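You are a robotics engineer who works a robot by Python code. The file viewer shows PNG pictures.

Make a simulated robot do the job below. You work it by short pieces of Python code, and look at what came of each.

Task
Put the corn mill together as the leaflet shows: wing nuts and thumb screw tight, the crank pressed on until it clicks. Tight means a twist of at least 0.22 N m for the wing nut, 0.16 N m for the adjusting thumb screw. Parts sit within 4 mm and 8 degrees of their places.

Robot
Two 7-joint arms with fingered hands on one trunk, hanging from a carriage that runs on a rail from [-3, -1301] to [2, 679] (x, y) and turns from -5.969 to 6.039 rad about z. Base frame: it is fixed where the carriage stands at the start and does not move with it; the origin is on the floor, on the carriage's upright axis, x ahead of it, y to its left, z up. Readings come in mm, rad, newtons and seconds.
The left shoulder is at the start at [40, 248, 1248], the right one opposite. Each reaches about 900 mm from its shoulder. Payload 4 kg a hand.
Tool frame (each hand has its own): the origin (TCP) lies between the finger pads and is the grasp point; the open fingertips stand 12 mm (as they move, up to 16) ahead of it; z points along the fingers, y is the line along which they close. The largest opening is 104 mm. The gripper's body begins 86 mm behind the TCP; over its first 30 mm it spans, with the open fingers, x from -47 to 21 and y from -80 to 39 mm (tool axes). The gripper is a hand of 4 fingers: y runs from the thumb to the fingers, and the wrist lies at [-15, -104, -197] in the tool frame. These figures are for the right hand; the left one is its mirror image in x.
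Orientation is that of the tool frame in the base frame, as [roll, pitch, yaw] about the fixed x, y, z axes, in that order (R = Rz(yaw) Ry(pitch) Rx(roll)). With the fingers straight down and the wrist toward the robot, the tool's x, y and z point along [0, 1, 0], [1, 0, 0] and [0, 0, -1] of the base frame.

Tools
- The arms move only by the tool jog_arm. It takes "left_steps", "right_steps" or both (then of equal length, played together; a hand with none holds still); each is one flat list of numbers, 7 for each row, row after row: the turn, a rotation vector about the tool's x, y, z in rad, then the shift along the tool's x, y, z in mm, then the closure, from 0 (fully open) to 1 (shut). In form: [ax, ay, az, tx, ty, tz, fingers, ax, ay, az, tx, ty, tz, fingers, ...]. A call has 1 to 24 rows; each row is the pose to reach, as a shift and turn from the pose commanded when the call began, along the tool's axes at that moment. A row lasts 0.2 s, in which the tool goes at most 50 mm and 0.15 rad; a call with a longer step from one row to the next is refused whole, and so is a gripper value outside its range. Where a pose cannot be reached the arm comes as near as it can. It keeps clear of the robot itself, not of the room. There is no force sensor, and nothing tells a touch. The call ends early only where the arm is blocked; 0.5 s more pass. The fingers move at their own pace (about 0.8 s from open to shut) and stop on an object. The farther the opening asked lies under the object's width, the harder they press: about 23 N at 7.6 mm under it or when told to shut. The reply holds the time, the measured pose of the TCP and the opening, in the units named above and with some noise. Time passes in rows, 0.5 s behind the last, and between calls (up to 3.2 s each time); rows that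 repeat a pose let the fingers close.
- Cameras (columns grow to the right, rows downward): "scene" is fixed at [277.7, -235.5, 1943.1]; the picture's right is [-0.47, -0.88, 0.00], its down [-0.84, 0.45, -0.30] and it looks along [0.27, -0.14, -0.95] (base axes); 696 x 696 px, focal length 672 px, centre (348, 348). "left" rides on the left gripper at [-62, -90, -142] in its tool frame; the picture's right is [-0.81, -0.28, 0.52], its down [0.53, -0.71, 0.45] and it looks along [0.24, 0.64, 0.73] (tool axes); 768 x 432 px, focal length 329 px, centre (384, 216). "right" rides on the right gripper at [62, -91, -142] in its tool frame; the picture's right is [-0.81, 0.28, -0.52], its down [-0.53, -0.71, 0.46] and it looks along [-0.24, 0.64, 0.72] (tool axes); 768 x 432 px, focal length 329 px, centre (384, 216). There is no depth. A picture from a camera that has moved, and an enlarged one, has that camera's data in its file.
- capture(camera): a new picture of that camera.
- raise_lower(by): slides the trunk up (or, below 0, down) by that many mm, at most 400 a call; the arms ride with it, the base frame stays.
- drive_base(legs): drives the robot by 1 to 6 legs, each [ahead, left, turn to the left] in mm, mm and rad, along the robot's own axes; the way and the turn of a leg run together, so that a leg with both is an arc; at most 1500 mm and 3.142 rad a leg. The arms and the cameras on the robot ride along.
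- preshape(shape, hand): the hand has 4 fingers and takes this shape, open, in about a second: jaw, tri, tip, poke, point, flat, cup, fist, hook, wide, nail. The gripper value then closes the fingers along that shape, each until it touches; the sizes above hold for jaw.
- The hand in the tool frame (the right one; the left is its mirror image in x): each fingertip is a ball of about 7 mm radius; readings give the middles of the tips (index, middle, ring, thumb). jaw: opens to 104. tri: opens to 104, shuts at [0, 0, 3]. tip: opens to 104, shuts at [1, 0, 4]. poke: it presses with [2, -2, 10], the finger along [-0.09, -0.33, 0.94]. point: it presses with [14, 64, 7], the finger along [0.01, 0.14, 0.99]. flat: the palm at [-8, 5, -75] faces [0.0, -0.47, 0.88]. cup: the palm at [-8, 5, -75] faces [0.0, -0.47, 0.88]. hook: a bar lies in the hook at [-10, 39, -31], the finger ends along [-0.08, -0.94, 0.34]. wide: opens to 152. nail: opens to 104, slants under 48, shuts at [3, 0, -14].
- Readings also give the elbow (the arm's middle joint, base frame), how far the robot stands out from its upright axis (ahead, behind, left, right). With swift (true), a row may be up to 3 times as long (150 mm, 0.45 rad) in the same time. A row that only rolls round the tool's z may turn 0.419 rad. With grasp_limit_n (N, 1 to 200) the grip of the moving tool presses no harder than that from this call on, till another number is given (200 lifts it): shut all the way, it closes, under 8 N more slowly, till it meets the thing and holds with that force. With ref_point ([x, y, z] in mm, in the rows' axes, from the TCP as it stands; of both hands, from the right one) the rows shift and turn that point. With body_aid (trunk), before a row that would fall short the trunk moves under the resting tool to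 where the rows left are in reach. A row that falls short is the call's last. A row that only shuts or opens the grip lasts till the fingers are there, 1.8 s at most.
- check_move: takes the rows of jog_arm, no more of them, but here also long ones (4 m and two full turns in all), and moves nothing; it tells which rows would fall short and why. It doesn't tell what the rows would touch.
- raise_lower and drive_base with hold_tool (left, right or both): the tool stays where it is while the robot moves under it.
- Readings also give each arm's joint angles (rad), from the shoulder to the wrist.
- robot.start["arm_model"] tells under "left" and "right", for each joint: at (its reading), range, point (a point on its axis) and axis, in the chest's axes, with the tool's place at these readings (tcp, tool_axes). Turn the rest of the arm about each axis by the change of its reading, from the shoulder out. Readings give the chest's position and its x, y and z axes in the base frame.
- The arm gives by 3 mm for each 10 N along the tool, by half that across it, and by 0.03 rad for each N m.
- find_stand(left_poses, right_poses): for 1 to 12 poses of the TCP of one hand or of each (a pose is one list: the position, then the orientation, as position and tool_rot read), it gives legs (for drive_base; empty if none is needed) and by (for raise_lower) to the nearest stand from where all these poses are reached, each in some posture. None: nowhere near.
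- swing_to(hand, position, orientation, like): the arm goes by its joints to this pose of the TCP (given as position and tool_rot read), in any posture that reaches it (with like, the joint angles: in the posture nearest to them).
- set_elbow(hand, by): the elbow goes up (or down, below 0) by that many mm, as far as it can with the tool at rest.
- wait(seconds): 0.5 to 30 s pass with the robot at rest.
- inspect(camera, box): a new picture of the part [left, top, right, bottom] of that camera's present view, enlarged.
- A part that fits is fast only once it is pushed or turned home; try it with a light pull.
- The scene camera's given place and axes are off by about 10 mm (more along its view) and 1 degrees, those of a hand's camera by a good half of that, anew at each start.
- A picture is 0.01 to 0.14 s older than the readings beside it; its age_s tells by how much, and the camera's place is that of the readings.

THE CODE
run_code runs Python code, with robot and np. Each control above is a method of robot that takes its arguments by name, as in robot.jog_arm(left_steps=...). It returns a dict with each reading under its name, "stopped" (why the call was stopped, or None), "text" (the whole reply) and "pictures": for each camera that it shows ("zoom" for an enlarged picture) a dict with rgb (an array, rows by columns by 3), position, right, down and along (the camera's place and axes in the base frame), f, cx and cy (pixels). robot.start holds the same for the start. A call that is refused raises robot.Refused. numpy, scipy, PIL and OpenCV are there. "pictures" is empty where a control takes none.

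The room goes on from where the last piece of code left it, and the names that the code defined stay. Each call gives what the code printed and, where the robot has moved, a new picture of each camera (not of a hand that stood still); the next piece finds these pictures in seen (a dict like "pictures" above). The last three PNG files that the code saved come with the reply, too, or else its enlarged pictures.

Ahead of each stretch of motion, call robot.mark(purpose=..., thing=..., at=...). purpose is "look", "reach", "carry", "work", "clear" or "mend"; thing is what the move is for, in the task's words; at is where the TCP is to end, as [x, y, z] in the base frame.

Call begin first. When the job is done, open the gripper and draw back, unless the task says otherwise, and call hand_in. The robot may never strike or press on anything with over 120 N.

Request:
begin()

```text
The code runs in /workdir/runs/start0.
time: 0.0
left_position: [567.7, -57.1, 1287.4]
left_tool_rot: [-3.141, 0.001, 1.57]
left_finger_gap: 103.9
left_shape: jaw
left_fingertips: [[-5.9, 58.4, 3.0], [11.0, 59.2, 3.5], [28.1, 59.6, 0.0], [-0.1, -59.3, 2.2]]
left_joint angles: [1.513, -0.072, -0.787, 1.361, 0.595, -2.011, 0.894]
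left_elbow: [362.3, 203.1, 1251.6]
right_position: [400.2, -366.2, 1195.8]
right_tool_rot: [-3.14, 0.002, 1.572]
right_finger_gap: 103.4
right_shape: jaw
right_fingertips: [[5.8, 57.6, 3.7], [-11.2, 59.0, 3.8], [-26.9, 59.8, 0.2], [0.4, -59.7, 2.4]]
right_joint angles: [0.372, 1.134, 0.312, 2.337, 1.269, -1.864, 0.593]
right_elbow: [115.9, -546.3, 1137.8]
trunk travel left (down, up): [-450.0, 313.0]
robot x, y, heading: [1.8, -5.8, 0.003]
stands out: [643.0, 94.0, 313.0, 628.0]
chest position: [0.1, -0.9, 1246.3]
chest axes: [[1.0, 0.0, 0.0], [0.0, 1.0, 0.0], [0.0, 0.0, 1.0]]
at 0 s; pictures: scene, right, left
```

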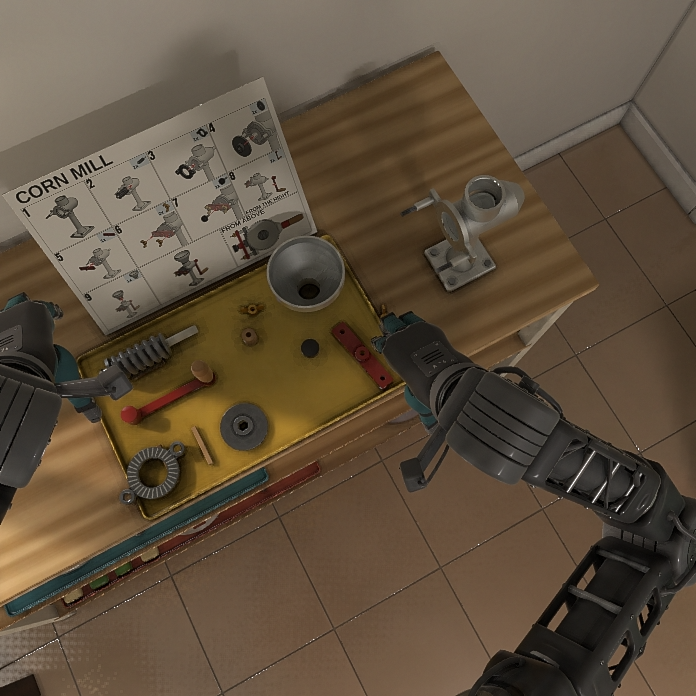

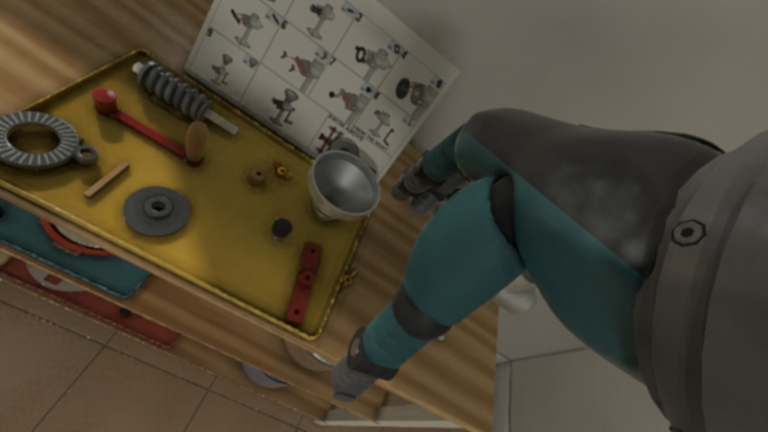

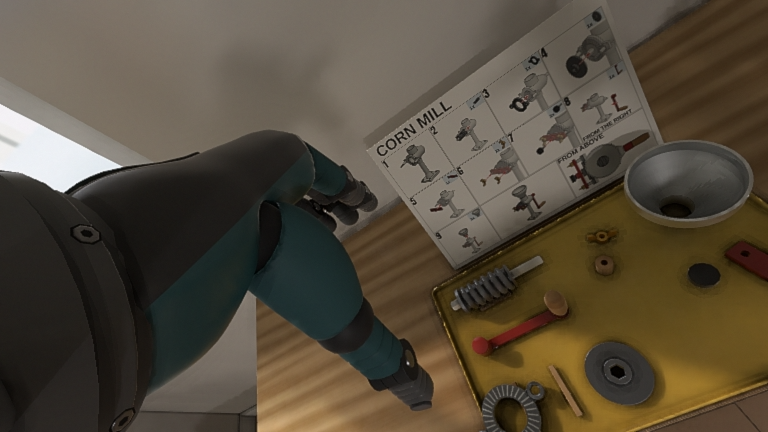

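```python
from PIL import Image
import numpy as np
def zoom(cam, box, name=None):
    r = robot.inspect(camera=cam, box=box)
    p = r['pictures']['zoom']
    if name: Image.fromarray(p['rgb']).save(name)
    return p
p=zoom('scene',[0,70,330,350],'a.png'); print(p['rgb'].shape, {k:v for k,v in p.items() if k!='rgb'})
p=zoom('left',[360,0,680,280],'b.png');print(p['rgb'].shape)
p=zoom('scene',[390,160,550,320],'c.png')
print(robot.start.keys())
print(robot.start['arm_model'])
```

```text
(696, 696, 3) {'position': array([ 277.7, -235.5, 1943.1]), 'right': array([-0.4707, -0.8823,  0.    ]), 'down': array([-0.8414,  0.4488, -0.3011]), 'along': array([ 0.2656, -0.1417, -0.9536]), 'f': 1417.5, 'cx': 734.0, 'cy': 639.1, 'age_s': 0.028}
(432, 768, 3)
dict_keys(['stopped', 'text', 'time', 'left_position', 'left_tool_rot', 'left_finger_gap', 'left_shape', 'left_fingertips', 'left_joint angles', 'left_elbow', 'right_position', 'right_tool_rot', 'right_finger_gap', 'right_shape', 'right_fingertips', 'right_joint angles', 'right_elbow', 'trunk travel left (down, up)', 'robot x, y, heading', 'stands out', 'chest position', 'chest axes', 'pictures', 'arm_model'])
{'left': {'at': [1.5132, -0.07138, -0.78679, 1.36136, 0.59551, -2.0101, 0.89431], 'range': [[-1.15192, 2.96706], [-0.40143, 2.56563], [-2.56563, 2.56563], [0.03491, 2.51327], [-2.86234, 2.86234], [-2.00713, 2.00713], [-3.00197, 3.00197]], 'point': [[40.0, 176.5, 0.0], [40.0, 248.3, 0.0], [136.9, 241.3, -5.6], [362.8, 203.4, 3.2], [415.1, 126.4, 73.4], [462.3, -42.3, 236.1], [495.3, -42.3, 192.1]], 'axis': [[0.0, -1.0, 0.0], [0.0576, 0.0, 0.9983], [-0.9958, 0.0713, 0.0574], [-0.0911, -0.7043, -0.704], [-0.1975, 0.7057, -0.6804], [-0.6228, -0.6263, -0.4688], [-0.6011, -0.0004, 0.7991]], 'slides': [False, False, False, False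, False, False, False], 'tcp': [566.6, -57.2, 38.8], 'tool_axes': [[-0.0005, 1.0, 0.0001], [1.0, 0.0005, -0.0009], [-0.0009, 0.0001, -1.0]]}, 'right': {'at': [0.37245, 1.13481, 0.31189, 2.33734, 1.26798, -1.86488, 0.59376], 'range': [[-1.15192, 2.96706], [-0.40143, 2.56563], [-2.56563, 2.56563], [0.03491, 2.51327], [-2.86234, 2.86234], [-2.00713, 2.00713], [-3.00197, 3.00197]], 'point': [[40.0, -176.5, 0.0], [40.0, -248.3, 0.0], [55.0, -336.5, -38.3], [114.0, -546.4, -109.0], [185.8, -509.0, -25.0], [295.6, -381.0, 144.4], [328.7, -381.0, 100.5]], 'axis': [[0.0, -1.0, 0.0], [-0.9314, 0.0, -0.3639], [0.1536, -0.9065, -0.3933], [-0.5997, -0.4019, 0.692], [0.4591, 0.5355, 0.7089], [0.4468, -0.8288, 0.3367], [0.6018, 0.0, -0.7986]], 'slides': [False, False, False, False, False, False, False], 'tcp': [400.0, -366.0, -52.8], 'tool_axes': [[0.0, 1.0, -0.0001], [1.0, 0.0, 0.0], [0.0, -0.0001, -1.0]]}}
at 0 s; pictures: a.png, b.png, c.png
```

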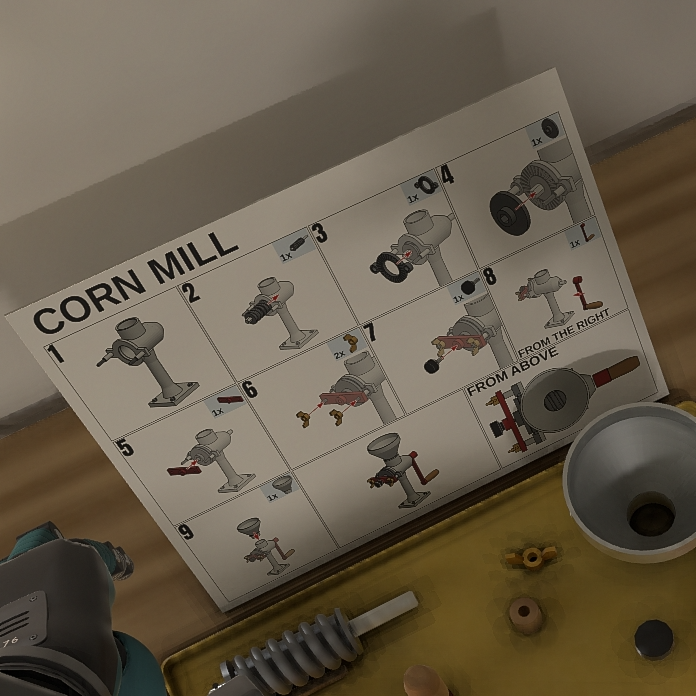

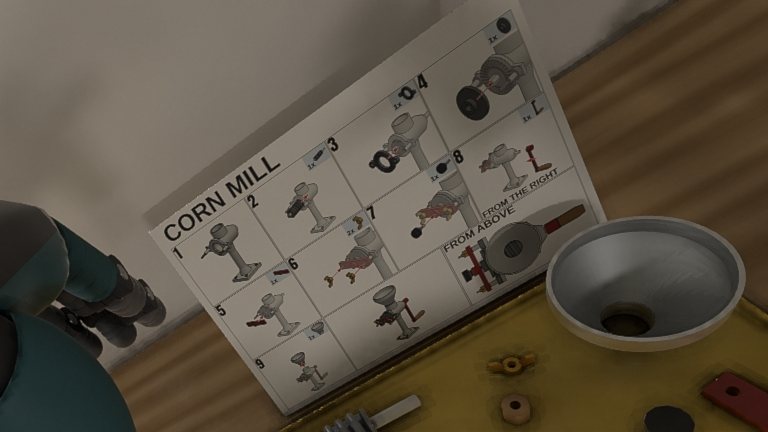

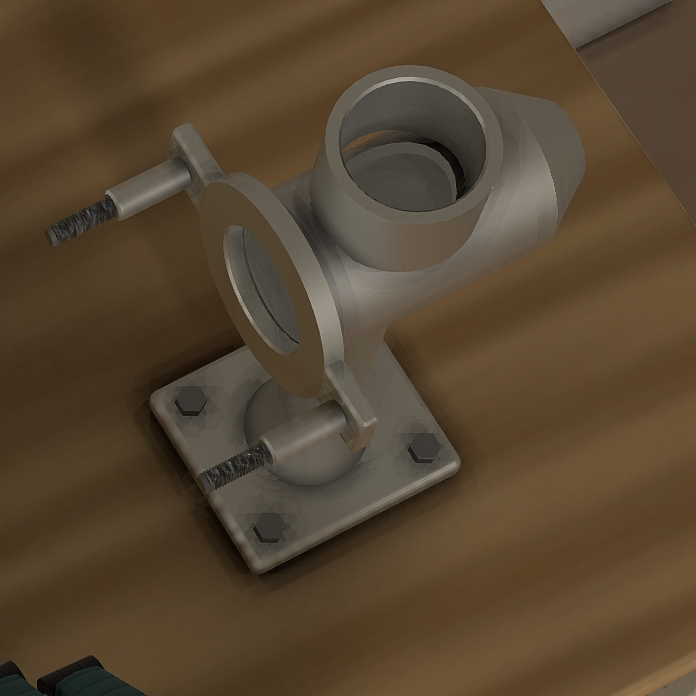

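```python
p=zoom('scene',[20,150,150,280],'a.png')
p=zoom('scene',[165,90,295,220],'b.png')
p=zoom('scene',[110,170,240,300],'c.png')
```

```text
at 0 s; pictures: a.png, b.png, c.png
```

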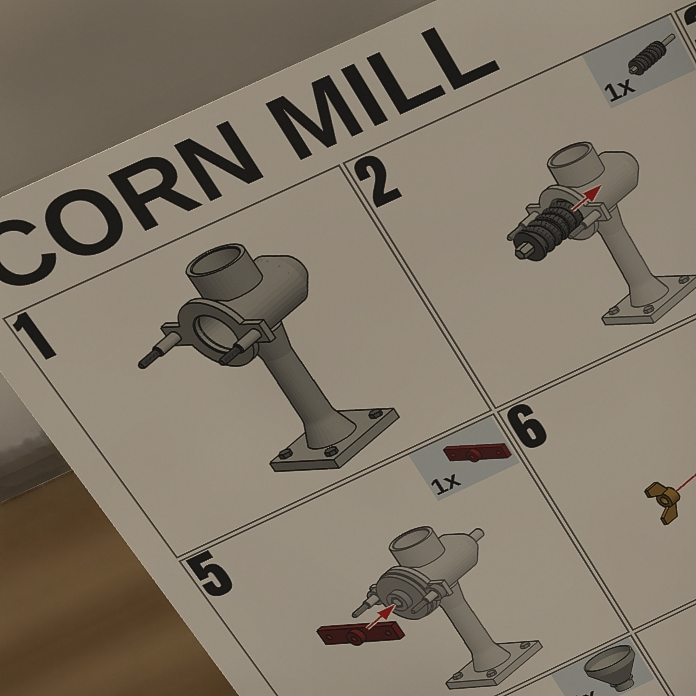

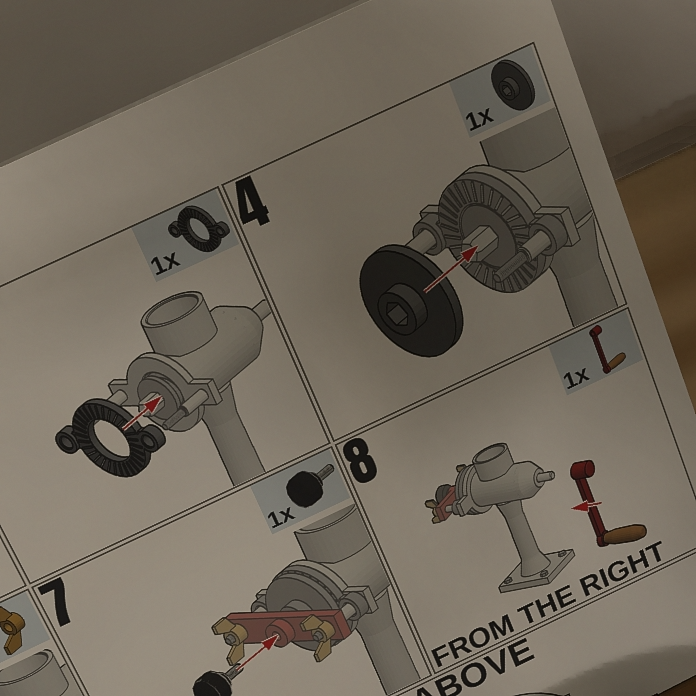

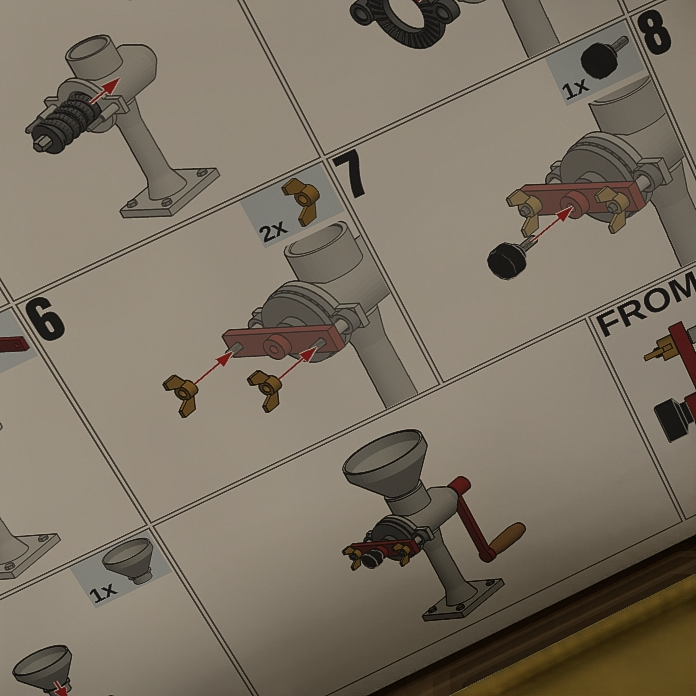

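```python
p=zoom('scene',[200,160,320,280],'a.png')
p=zoom('scene',[80,230,220,370],'b.png')
p=zoom('scene',[80,310,300,530],'c.png')
```

```text
at 0 s; pictures: a.png, b.png, c.png
```

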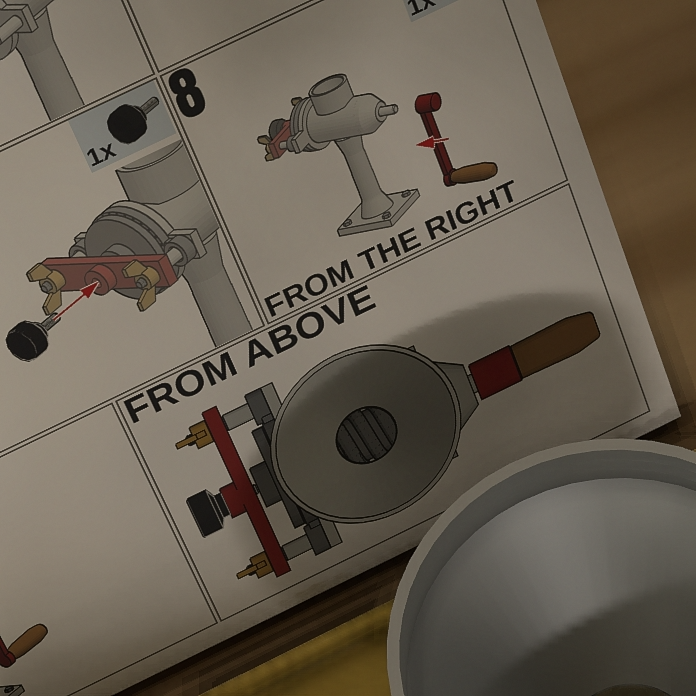

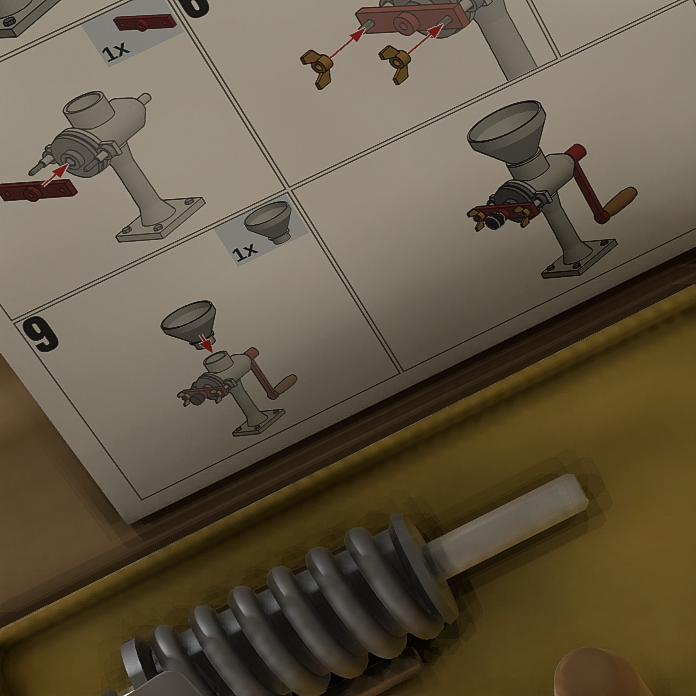

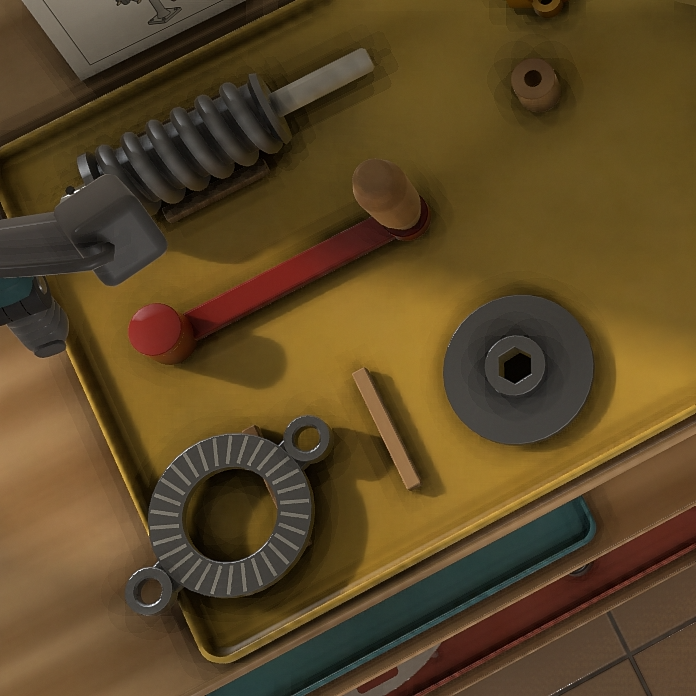

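```python
p=zoom('scene',[220,220,420,420],'a.png')
p=zoom('right',[0,40,260,260],'b.png')
p=zoom('right',[200,130,420,350],'c.png')
```

```text
at 0 s; pictures: a.png, b.png, c.png
```

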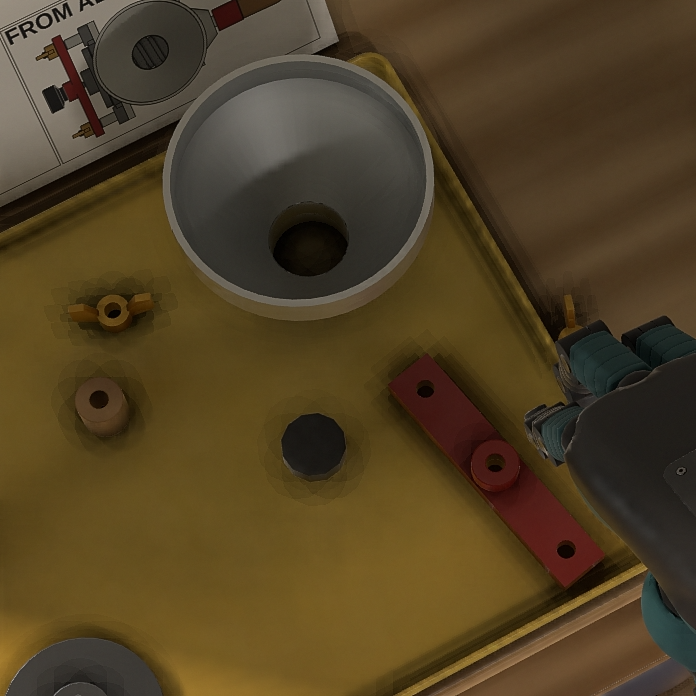

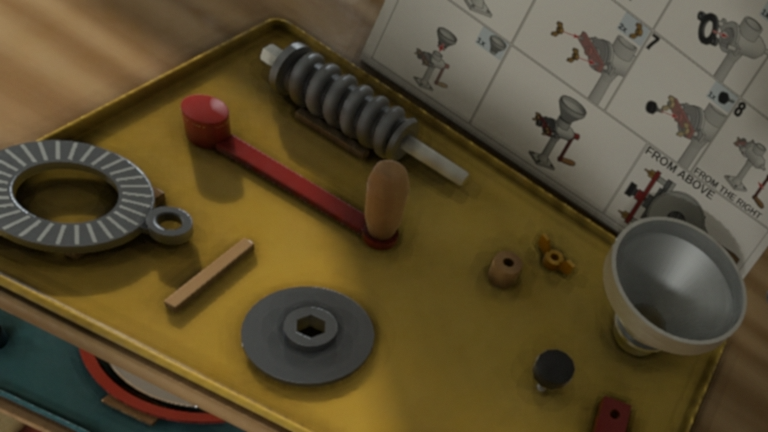

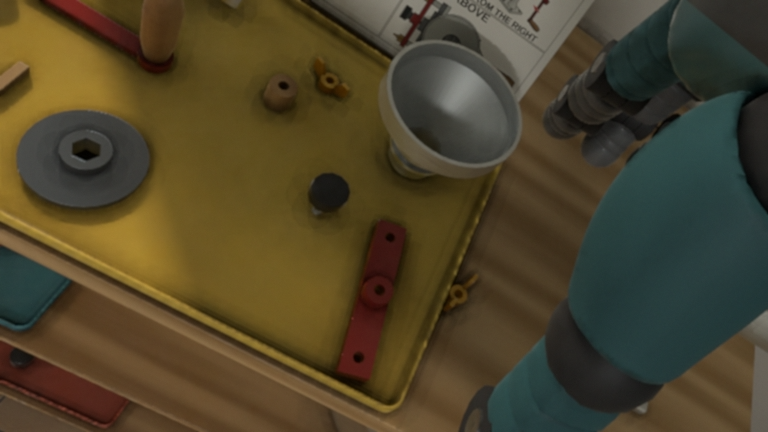

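```python
p=zoom('left',[430,240,680,432],'a.png')
p=zoom('left',[560,130,768,320],'b.png')
p=zoom('scene',[105,415,225,535],'c.png')
```

```text
at 0 s; pictures: a.png, b.png, c.png
```

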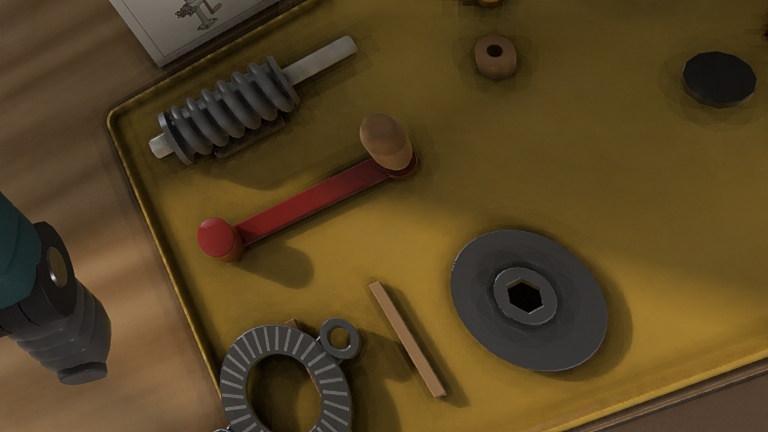

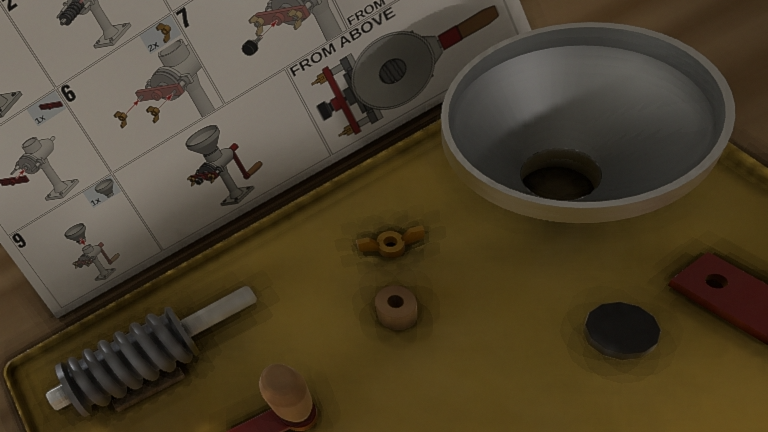

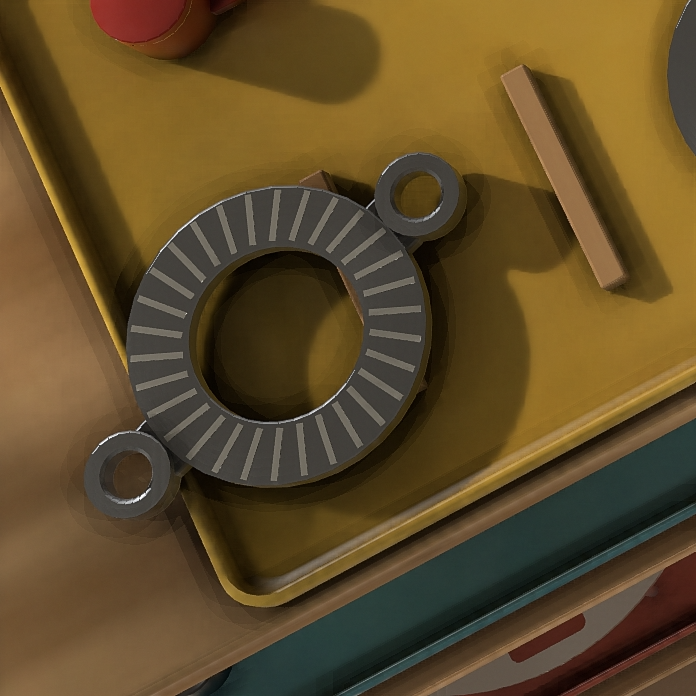

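```python
import time, pickle, cv2
from scipy.spatial.transform import Rotation as Rot
from scipy.optimize import least_squares
from PIL import ImageDraw
np.set_printoptions(precision=3, suppress=True, linewidth=160)
S0=robot.start
for c,p in S0['pictures'].items(): print(c,{k:v for k,v in p.items() if k!='rgb'})
def ray(p,u,v):
    d=p['along']+(u-p['cx'])/p['f']*p['right']+(v-p['cy'])/p['f']*p['down']
    return np.array(p['position']), d/np.linalg.norm(d)
def proj(p,X):
    X=np.atleast_2d(X)-p['position']
    z=X@p['along']
    return np.c_[p['cx']+p['f']*(X@p['right'])/z, p['cy']+p['f']*(X@p['down'])/z]
def onz(p,u,v,z):
    o,d=ray(p,u,v); return o+d*(z-o[2])/d[2]
def tri(rays):
    A=np.zeros((3,3));b=np.zeros(3)
    for o,d in rays:
        M=np.eye(3)-np.outer(d,d);A+=M;b+=M@o
    X=np.linalg.solve(A,b)
    return X,[np.linalg.norm(np.cross(X-o,d)) for o,d in rays]
P=S0['pictures']
for n,(a,b,c) in dict(hexhole=((243,425),(157,206),(618,370)),cyl=((248.5,334.5),(257,175),(604,263)),nut=((252.5,309),(282,171),(602,237))).items():
    print(n,tri([ray(P['scene'],*a),ray(P['right'],*b),ray(P['left'],*c)]))
Z={}
Z['s1']=zoom('scene',[225,290,341,406],'a.png')
Z['r1']=zoom('right',[240,150,368,250],'b.png')
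Z['l1']=zoom('left',[580,215,740,305],'c.png')
```

```text
scene {'position': array([ 277.7, -235.5, 1943.1]), 'right': array([-0.471, -0.882,  0.   ]), 'down': array([-0.841,  0.449, -0.301]), 'along': array([ 0.266, -0.142, -0.954]), 'f': 672.1, 'cx': 348.0, 'cy': 348.0, 'age_s': 0.028}
right {'position': array([ 309.1, -303.5, 1336.9]), 'right': array([ 0.276, -0.81 ,  0.517]), 'down': array([-0.712, -0.533, -0.456]), 'along': array([ 0.645, -0.242, -0.724]), 'f': 328.9, 'cx': 384.0, 'cy': 216.0, 'age_s': 0.024}
left {'position': array([ 476.6, -120.1, 1430.1]), 'right': array([-0.276, -0.81 , -0.518]), 'down': array([-0.714,  0.533, -0.454]), 'along': array([ 0.644,  0.244, -0.725]), 'f': 328.9, 'cx': 384.0, 'cy': 216.0, 'age_s': 0.022}
hexhole (array([ 529.083, -165.225,  866.431]), [np.float64(22.52895046494068), np.float64(12.855938957161442), np.float64(10.250385790751244)])
cyl (array([ 668.597, -239.571,  849.525]), [np.float64(23.961116181965362), np.float64(14.412534628839353), np.float64(10.700546853896734)])
nut (array([ 713.312, -266.714,  836.109]), [np.float64(23.40681803311253), np.float64(13.483199620738619), np.float64(12.409999709936873)])
at 0 s; pictures: a.png, b.png, c.png
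```

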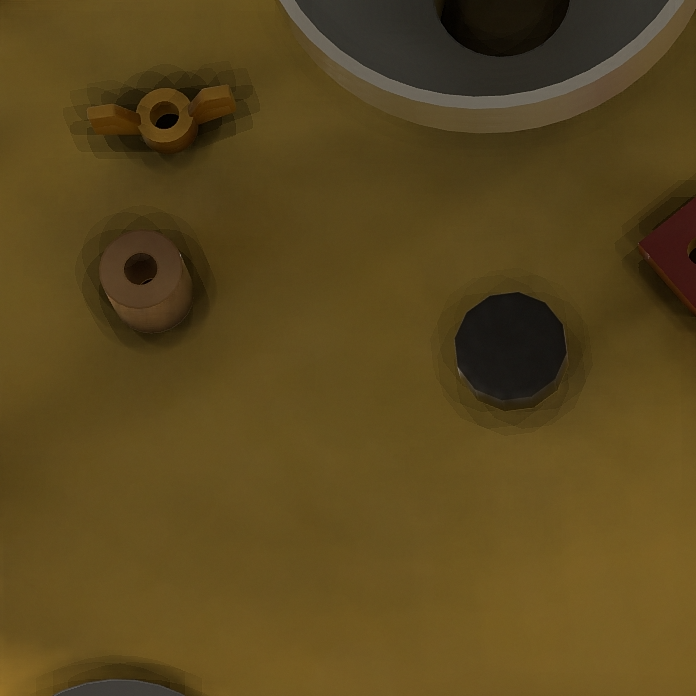

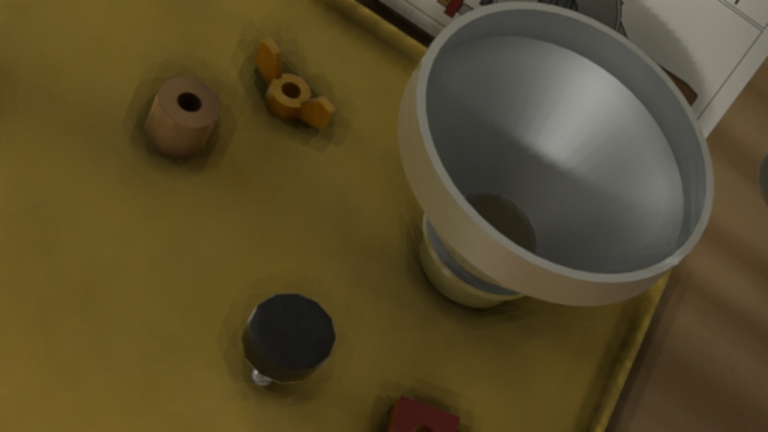

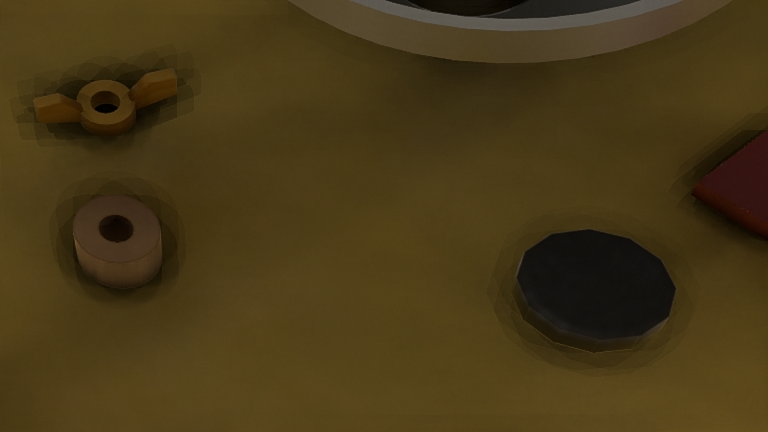

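```python
r=robot.capture(camera='left'); print(r.keys()); print(r['text'])
def mosaic(cam,k,box=None):
    W,H=(696,696) if cam=='scene' else (768,432)
    if box is None: box=[0,0,W,H]
    tw,th=W//k,H//k
    x0,y0,x1,y1=box
    nx=int(np.ceil((x1-x0)/tw)); ny=int(np.ceil((y1-y0)/th))
    x0=min(x0,W-nx*tw); y0=min(y0,H-ny*th)
    out=np.zeros((ny*H,nx*W,3),np.uint8); ps=[]
    for j in range(ny):
        for i in range(nx):
            r=robot.inspect(camera=cam,box=[x0+i*tw,y0+j*th,x0+(i+1)*tw,y0+(j+1)*th]); p=r['pictures']['zoom']
            out[j*H:(j+1)*H,i*W:(i+1)*W]=p['rgb']; ps.append(p)
    q=dict(ps[0]); q['rgb']=out; q['cam']=cam; q['k']=k; q['org']=(x0,y0)
    q['all']=[{a:b for a,b in p.items() if a!='rgb'} for p in ps]
    return q
t=time.time()
M0={}
M0['left']=mosaic('left',3); print(time.time()-t)
for p in M0['left']['all']: print(p)
```

```text
dict_keys(['stopped', 'text', 'taken', 'pictures'])
taken
11.651802778244019
{'position': array([ 476.6, -120.1, 1430.1]), 'right': array([-0.276, -0.81 , -0.518]), 'down': array([-0.714,  0.533, -0.454]), 'along': array([ 0.644,  0.244, -0.725]), 'f': 986.8, 'cx': 1152.0, 'cy': 648.0, 'age_s': 0.022}
{'position': array([ 476.6, -120.1, 1430.1]), 'right': array([-0.276, -0.81 , -0.518]), 'down': array([-0.714,  0.533, -0.454]), 'along': array([ 0.644,  0.244, -0.725]), 'f': 986.8, 'cx': 384.0, 'cy': 648.0, 'age_s': 0.022}
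{'position': array([ 476.6, -120.1, 1430.1]), 'right': array([-0.276, -0.81 , -0.518]), 'down': array([-0.714,  0.533, -0.454]), 'along': array([ 0.644,  0.244, -0.725]), 'f': 986.8, 'cx': -384.0, 'cy': 648.0, 'age_s': 0.022}
{'position': array([ 476.6, -120.1, 1430.1]), 'right': array([-0.276, -0.81 , -0.518]), 'down': array([-0.714,  0.533, -0.454]), 'along': array([ 0.644,  0.244, -0.725]), 'f': 986.8, 'cx': 1152.0, 'cy': 216.0, 'age_s': 0.022}
{'position': array([ 476.6, -120.1, 1430.1]), 'right': array([-0.276, -0.81 , -0.518]), 'down': array([-0.714,  0.533, -0.454]), 'along': array([ 0.644,  0.244, -0.725]), 'f': 986.8, 'cx': 384.0, 'cy': 216.0, 'age_s': 0.022}
{'position': array([ 476.6, -120.1, 1430.1]), 'right': array([-0.276, -0.81 , -0.518]), 'down': array([-0.714,  0.533, -0.454]), 'along': array([ 0.644,  0.244, -0.725]), 'f': 986.8, 'cx': -384.0, 'cy': 216.0, 'age_s': 0.022}
{'position': array([ 476.6, -120.1, 1430.1]), 'right': array([-0.276, -0.81 , -0.518]), 'down': array([-0.714,  0.533, -0.454]), 'along': array([ 0.644,  0.244, -0.725]), 'f': 986.8, 'cx': 1152.0, 'cy': -216.0, 'age_s': 0.022}
{'position': array([ 476.6, -120.1, 1430.1]), 'right': array([-0.276, -0.81 , -0.518]), 'down': array([-0.714,  0.533, -0.454]), 'along': array([ 0.644,  0.244, -0.725]), 'f': 986.8, 'cx': 384.0, 'cy': -216.0, 'age_s': 0.022}
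{'position': array([ 476.6, -120.1, 1430.1]), 'right': array([-0.276, -0.81 , -0.518]), 'down': array([-0.714,  0.533, -0.454]), 'along': array([ 0.644,  0.244, -0.725]), 'f': 986.8, 'cx': -384.0, 'cy': -216.0, 'age_s': 0.022}
at 0 s; pictures: 027_zoom.png, 028_zoom.png, 029_zoom.png
```

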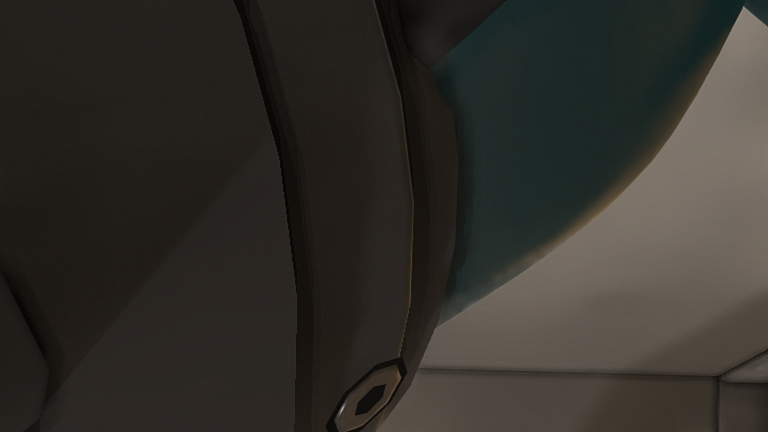

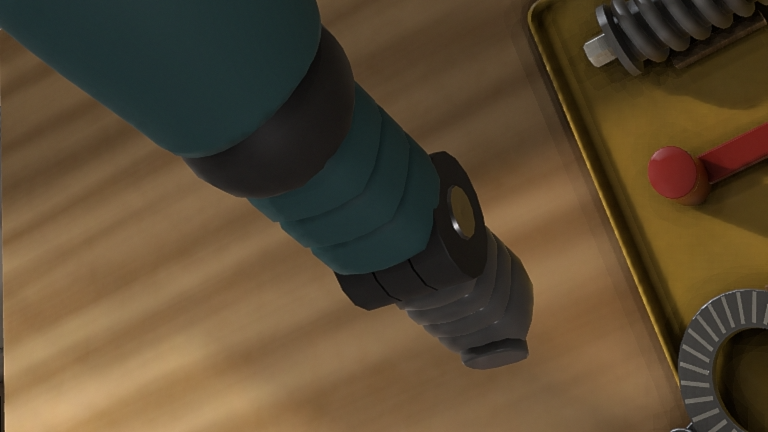

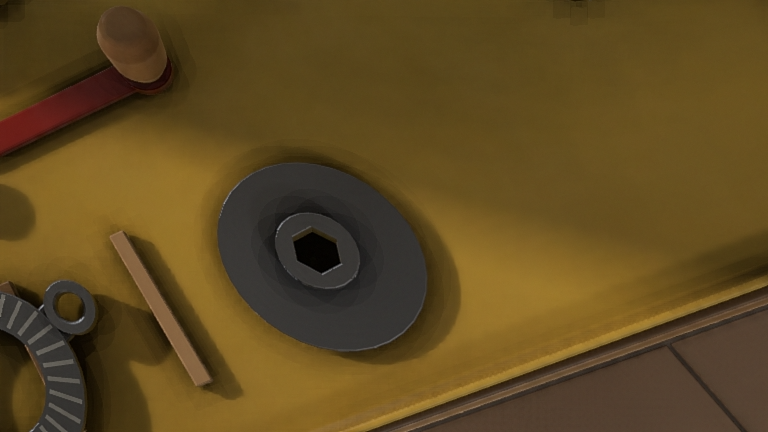

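```python
M0['right']=mosaic('right',4,[0,0,384,432])
M0['scene']=mosaic('scene',4,[0,60,522,582])
pickle.dump(M0,open('M0.pkl','wb'))
def crop(p,box,scale=1,name=None,grid=None,marks=None,gain=1.0):
    x0,y0,x1,y1=[int(v) for v in box]
    im=Image.fromarray(np.clip(p['rgb'].astype(float)*gain,0,255).astype(np.uint8)).crop((x0,y0,x1,y1))
    im=im.resize((int((x1-x0)*scale),int((y1-y0)*scale)),Image.BICUBIC)
    d=ImageDraw.Draw(im)
    if grid:
        for x in range(int(np.ceil(x0/grid))*grid,x1,grid):
            d.line([((x-x0)*scale,0),((x-x0)*scale,8)],fill=(0,255,255)); d.text(((x-x0)*scale+2,8),str(x),fill=(0,255,255))
        for y in range(int(np.ceil(y0/grid))*grid,y1,grid):
            d.line([(0,(y-y0)*scale),(8,(y-y0)*scale)],fill=(0,255,255)); d.text((10,(y-y0)*scale-5),str(y),fill=(0,255,255))
    if marks is not None:
        for u,v in marks:
            x,y=(u-x0)*scale,(v-y0)*scale
            d.ellipse([x-1.2,y-1.2,x+1.2,y+1.2],fill=(0,255,0))
    if name: im.save(name)
    return im
for c in M0: print(c,M0[c]['rgb'].shape,M0[c]['f'],M0[c]['cx'],M0[c]['cy'])
crop(M0['scene'],[0,0,2088,2088],0.5,'a.png',200,gain=1.4)
crop(M0['right'],[0,0,1536,1728],0.6,'b.png',200,gain=1.4)
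crop(M0['left'],[1050,0,2304,1296],0.8,'c.png',200,gain=1.6)
```

```text
left (1296, 2304, 3) 986.8 1152.0 648.0
right (1728, 1536, 3) 1315.7 1536.0 864.0
scene (2088, 2088, 3) 2688.4 1392.0 1152.0
at 0 s; pictures: a.png, b.png, c.png
```

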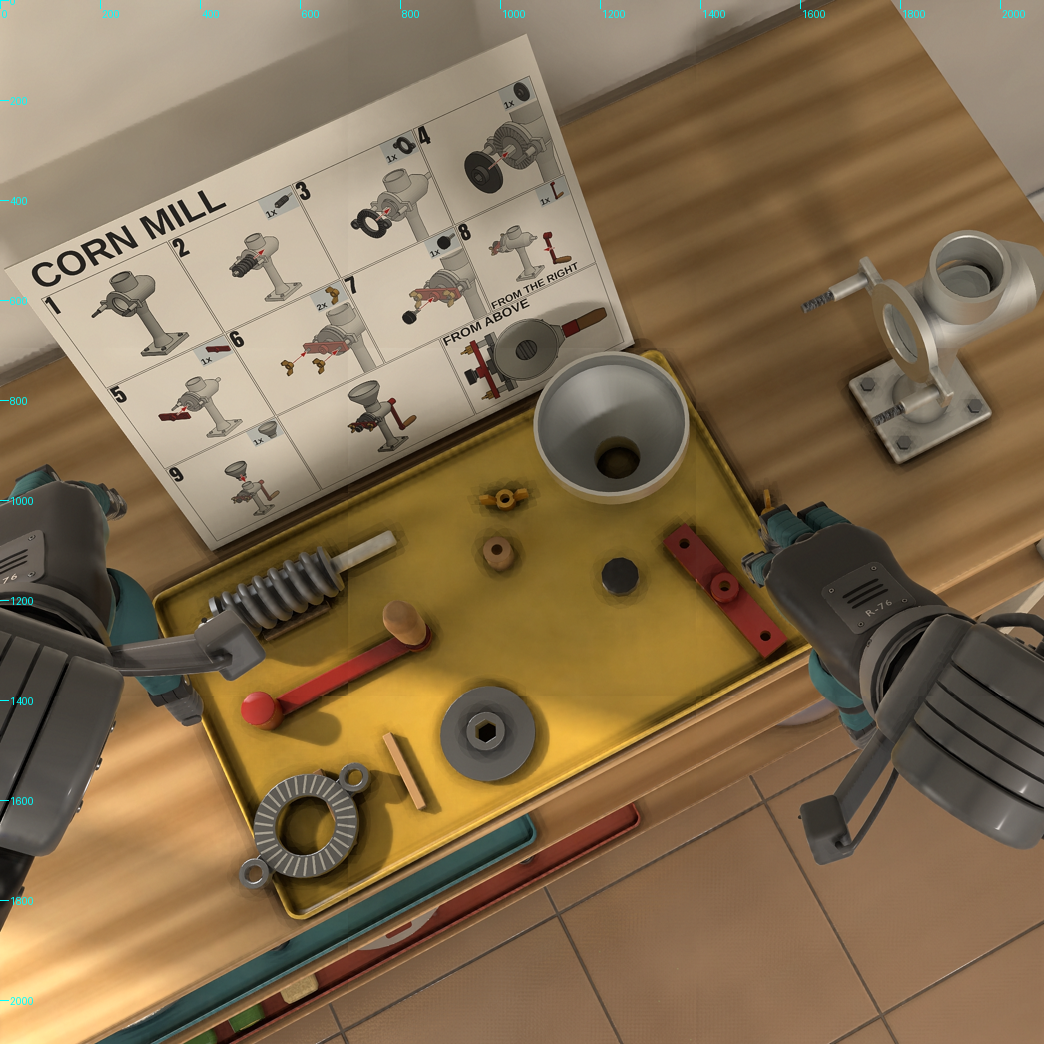

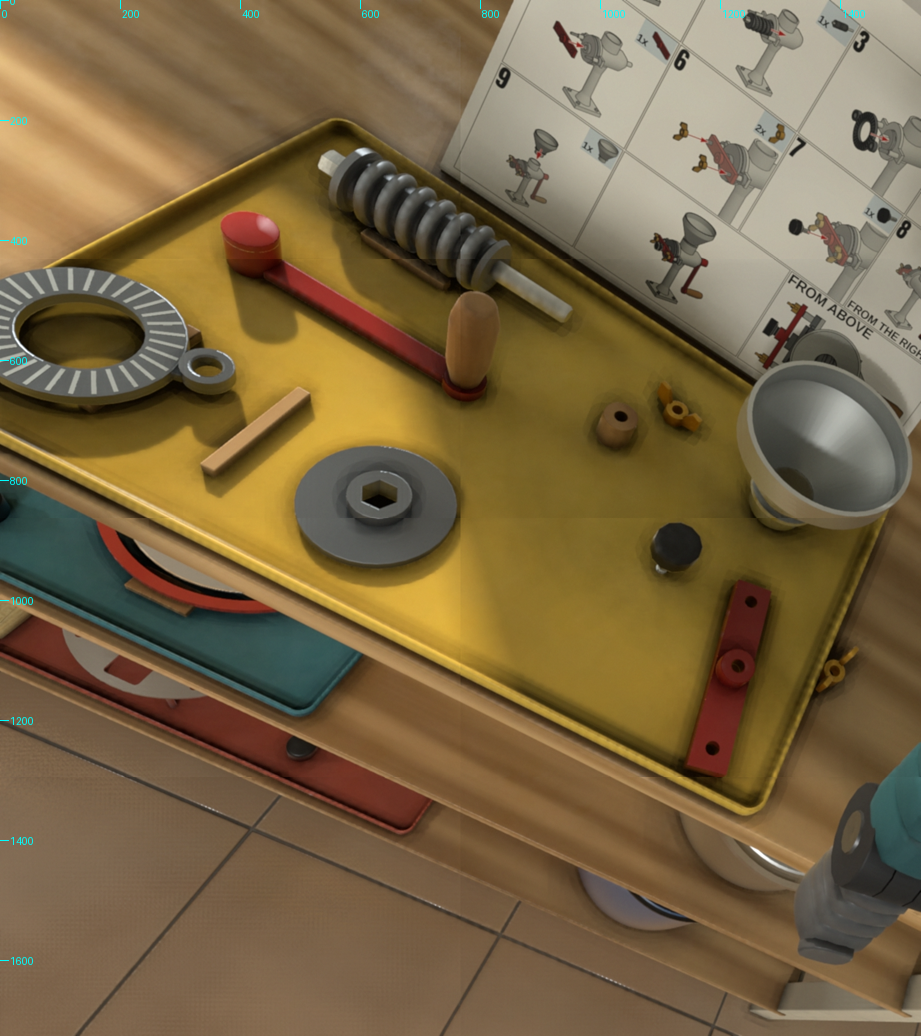

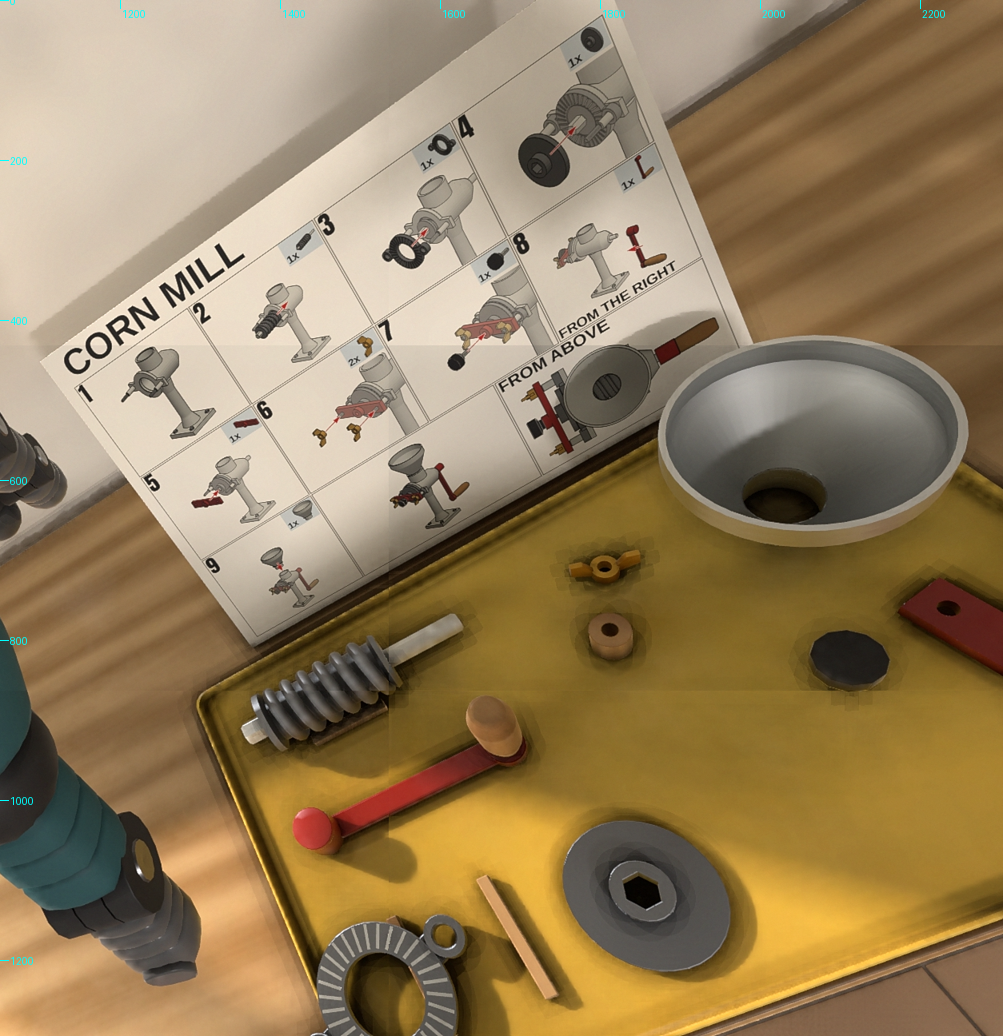

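```python
def sheet(items,name,half=30,scale=5,cols=4,gain=1.5):
    # items: (label,p,u,v)
    n=len(items); rows=(n+cols-1)//cols; s=2*half*scale
    out=Image.new('RGB',(cols*s,rows*s))
    for i,(lab,p,u,v) in enumerate(items):
        M=np.array([[scale,0,s/2-0.5-(u-0.5)*scale],[0,scale,s/2-0.5-(v-0.5)*scale]],float)
        a=cv2.warpAffine(p['rgb'],M,(s,s),flags=cv2.INTER_CUBIC).astype(float)
        g=min(3.5,230/max(1,np.percentile(a.max(2),99)))
        im=Image.fromarray(np.clip(a*g,0,255).astype(np.uint8)); d=ImageDraw.Draw(im)
        c=s/2
        for k in range(-half//5*5,half+1,5):
            L=3 if k%10 else 6
            if k: d.line([(c+k*scale,c-L/2),(c+k*scale,c+L/2)],fill=(0,255,255)); d.line([(c-L/2,c+k*scale),(c+L/2,c+k*scale)],fill=(0,255,255))
        d.ellipse([c-1.5,c-1.5,c+1.5,c+1.5],fill=(0,255,0))
        d.text((3,3),f'{lab} {u:.1f},{v:.1f}',fill=(255,255,255)); d.rectangle([0,0,s-1,s-1],outline=(0,0,0))
        out.paste(im,((i%cols)*s,(i//cols)*s))
    out.save(name)
def sc(u,v): return (u*2,v*2)
def rr(u,v): return (u/0.6,v/0.6)
def ll(u,v): return (1050+u/0.8,v/0.8)
pts=dict(
 hexh=dict(scene=sc(486,732),right=rr(379,494),left=ll(642,891)),
 cyl=dict(scene=sc(497,549),right=rr(620,416),left=ll(610,630)),
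 nut=dict(scene=sc(505,498),right=rr(677,410),left=ll(605,566)),
 barA=dict(scene=sc(684,544),right=rr(751,602),left=ll(948,608)),
 lug1=dict(scene=sc(354,777),right=rr(208,367),left=ll(444,934)),
 screw=dict(scene=sc(620,575),right=rr(677,544),left=ll(850,657)),
 hub=dict(scene=sc(259,708),right=rr(250,232),left=ll(313,829)),
 barB=dict(scene=sc(765,636),right=rr(712,748)),
 barC=dict(scene=sc(724,586),right=rr(738,665)),
 lfBL=dict(scene=sc(214,550),right=rr(441,169),left=ll(253,646)),
)
for c,nm in zip(['scene','right','left'],['a.png','b.png','c.png']):
    sheet([(k,M0[c],*v[c]) for k,v in pts.items() if c in v],nm,half=50,scale=3)
```

```text
at 0 s; pictures: a.png, b.png, c.png
```

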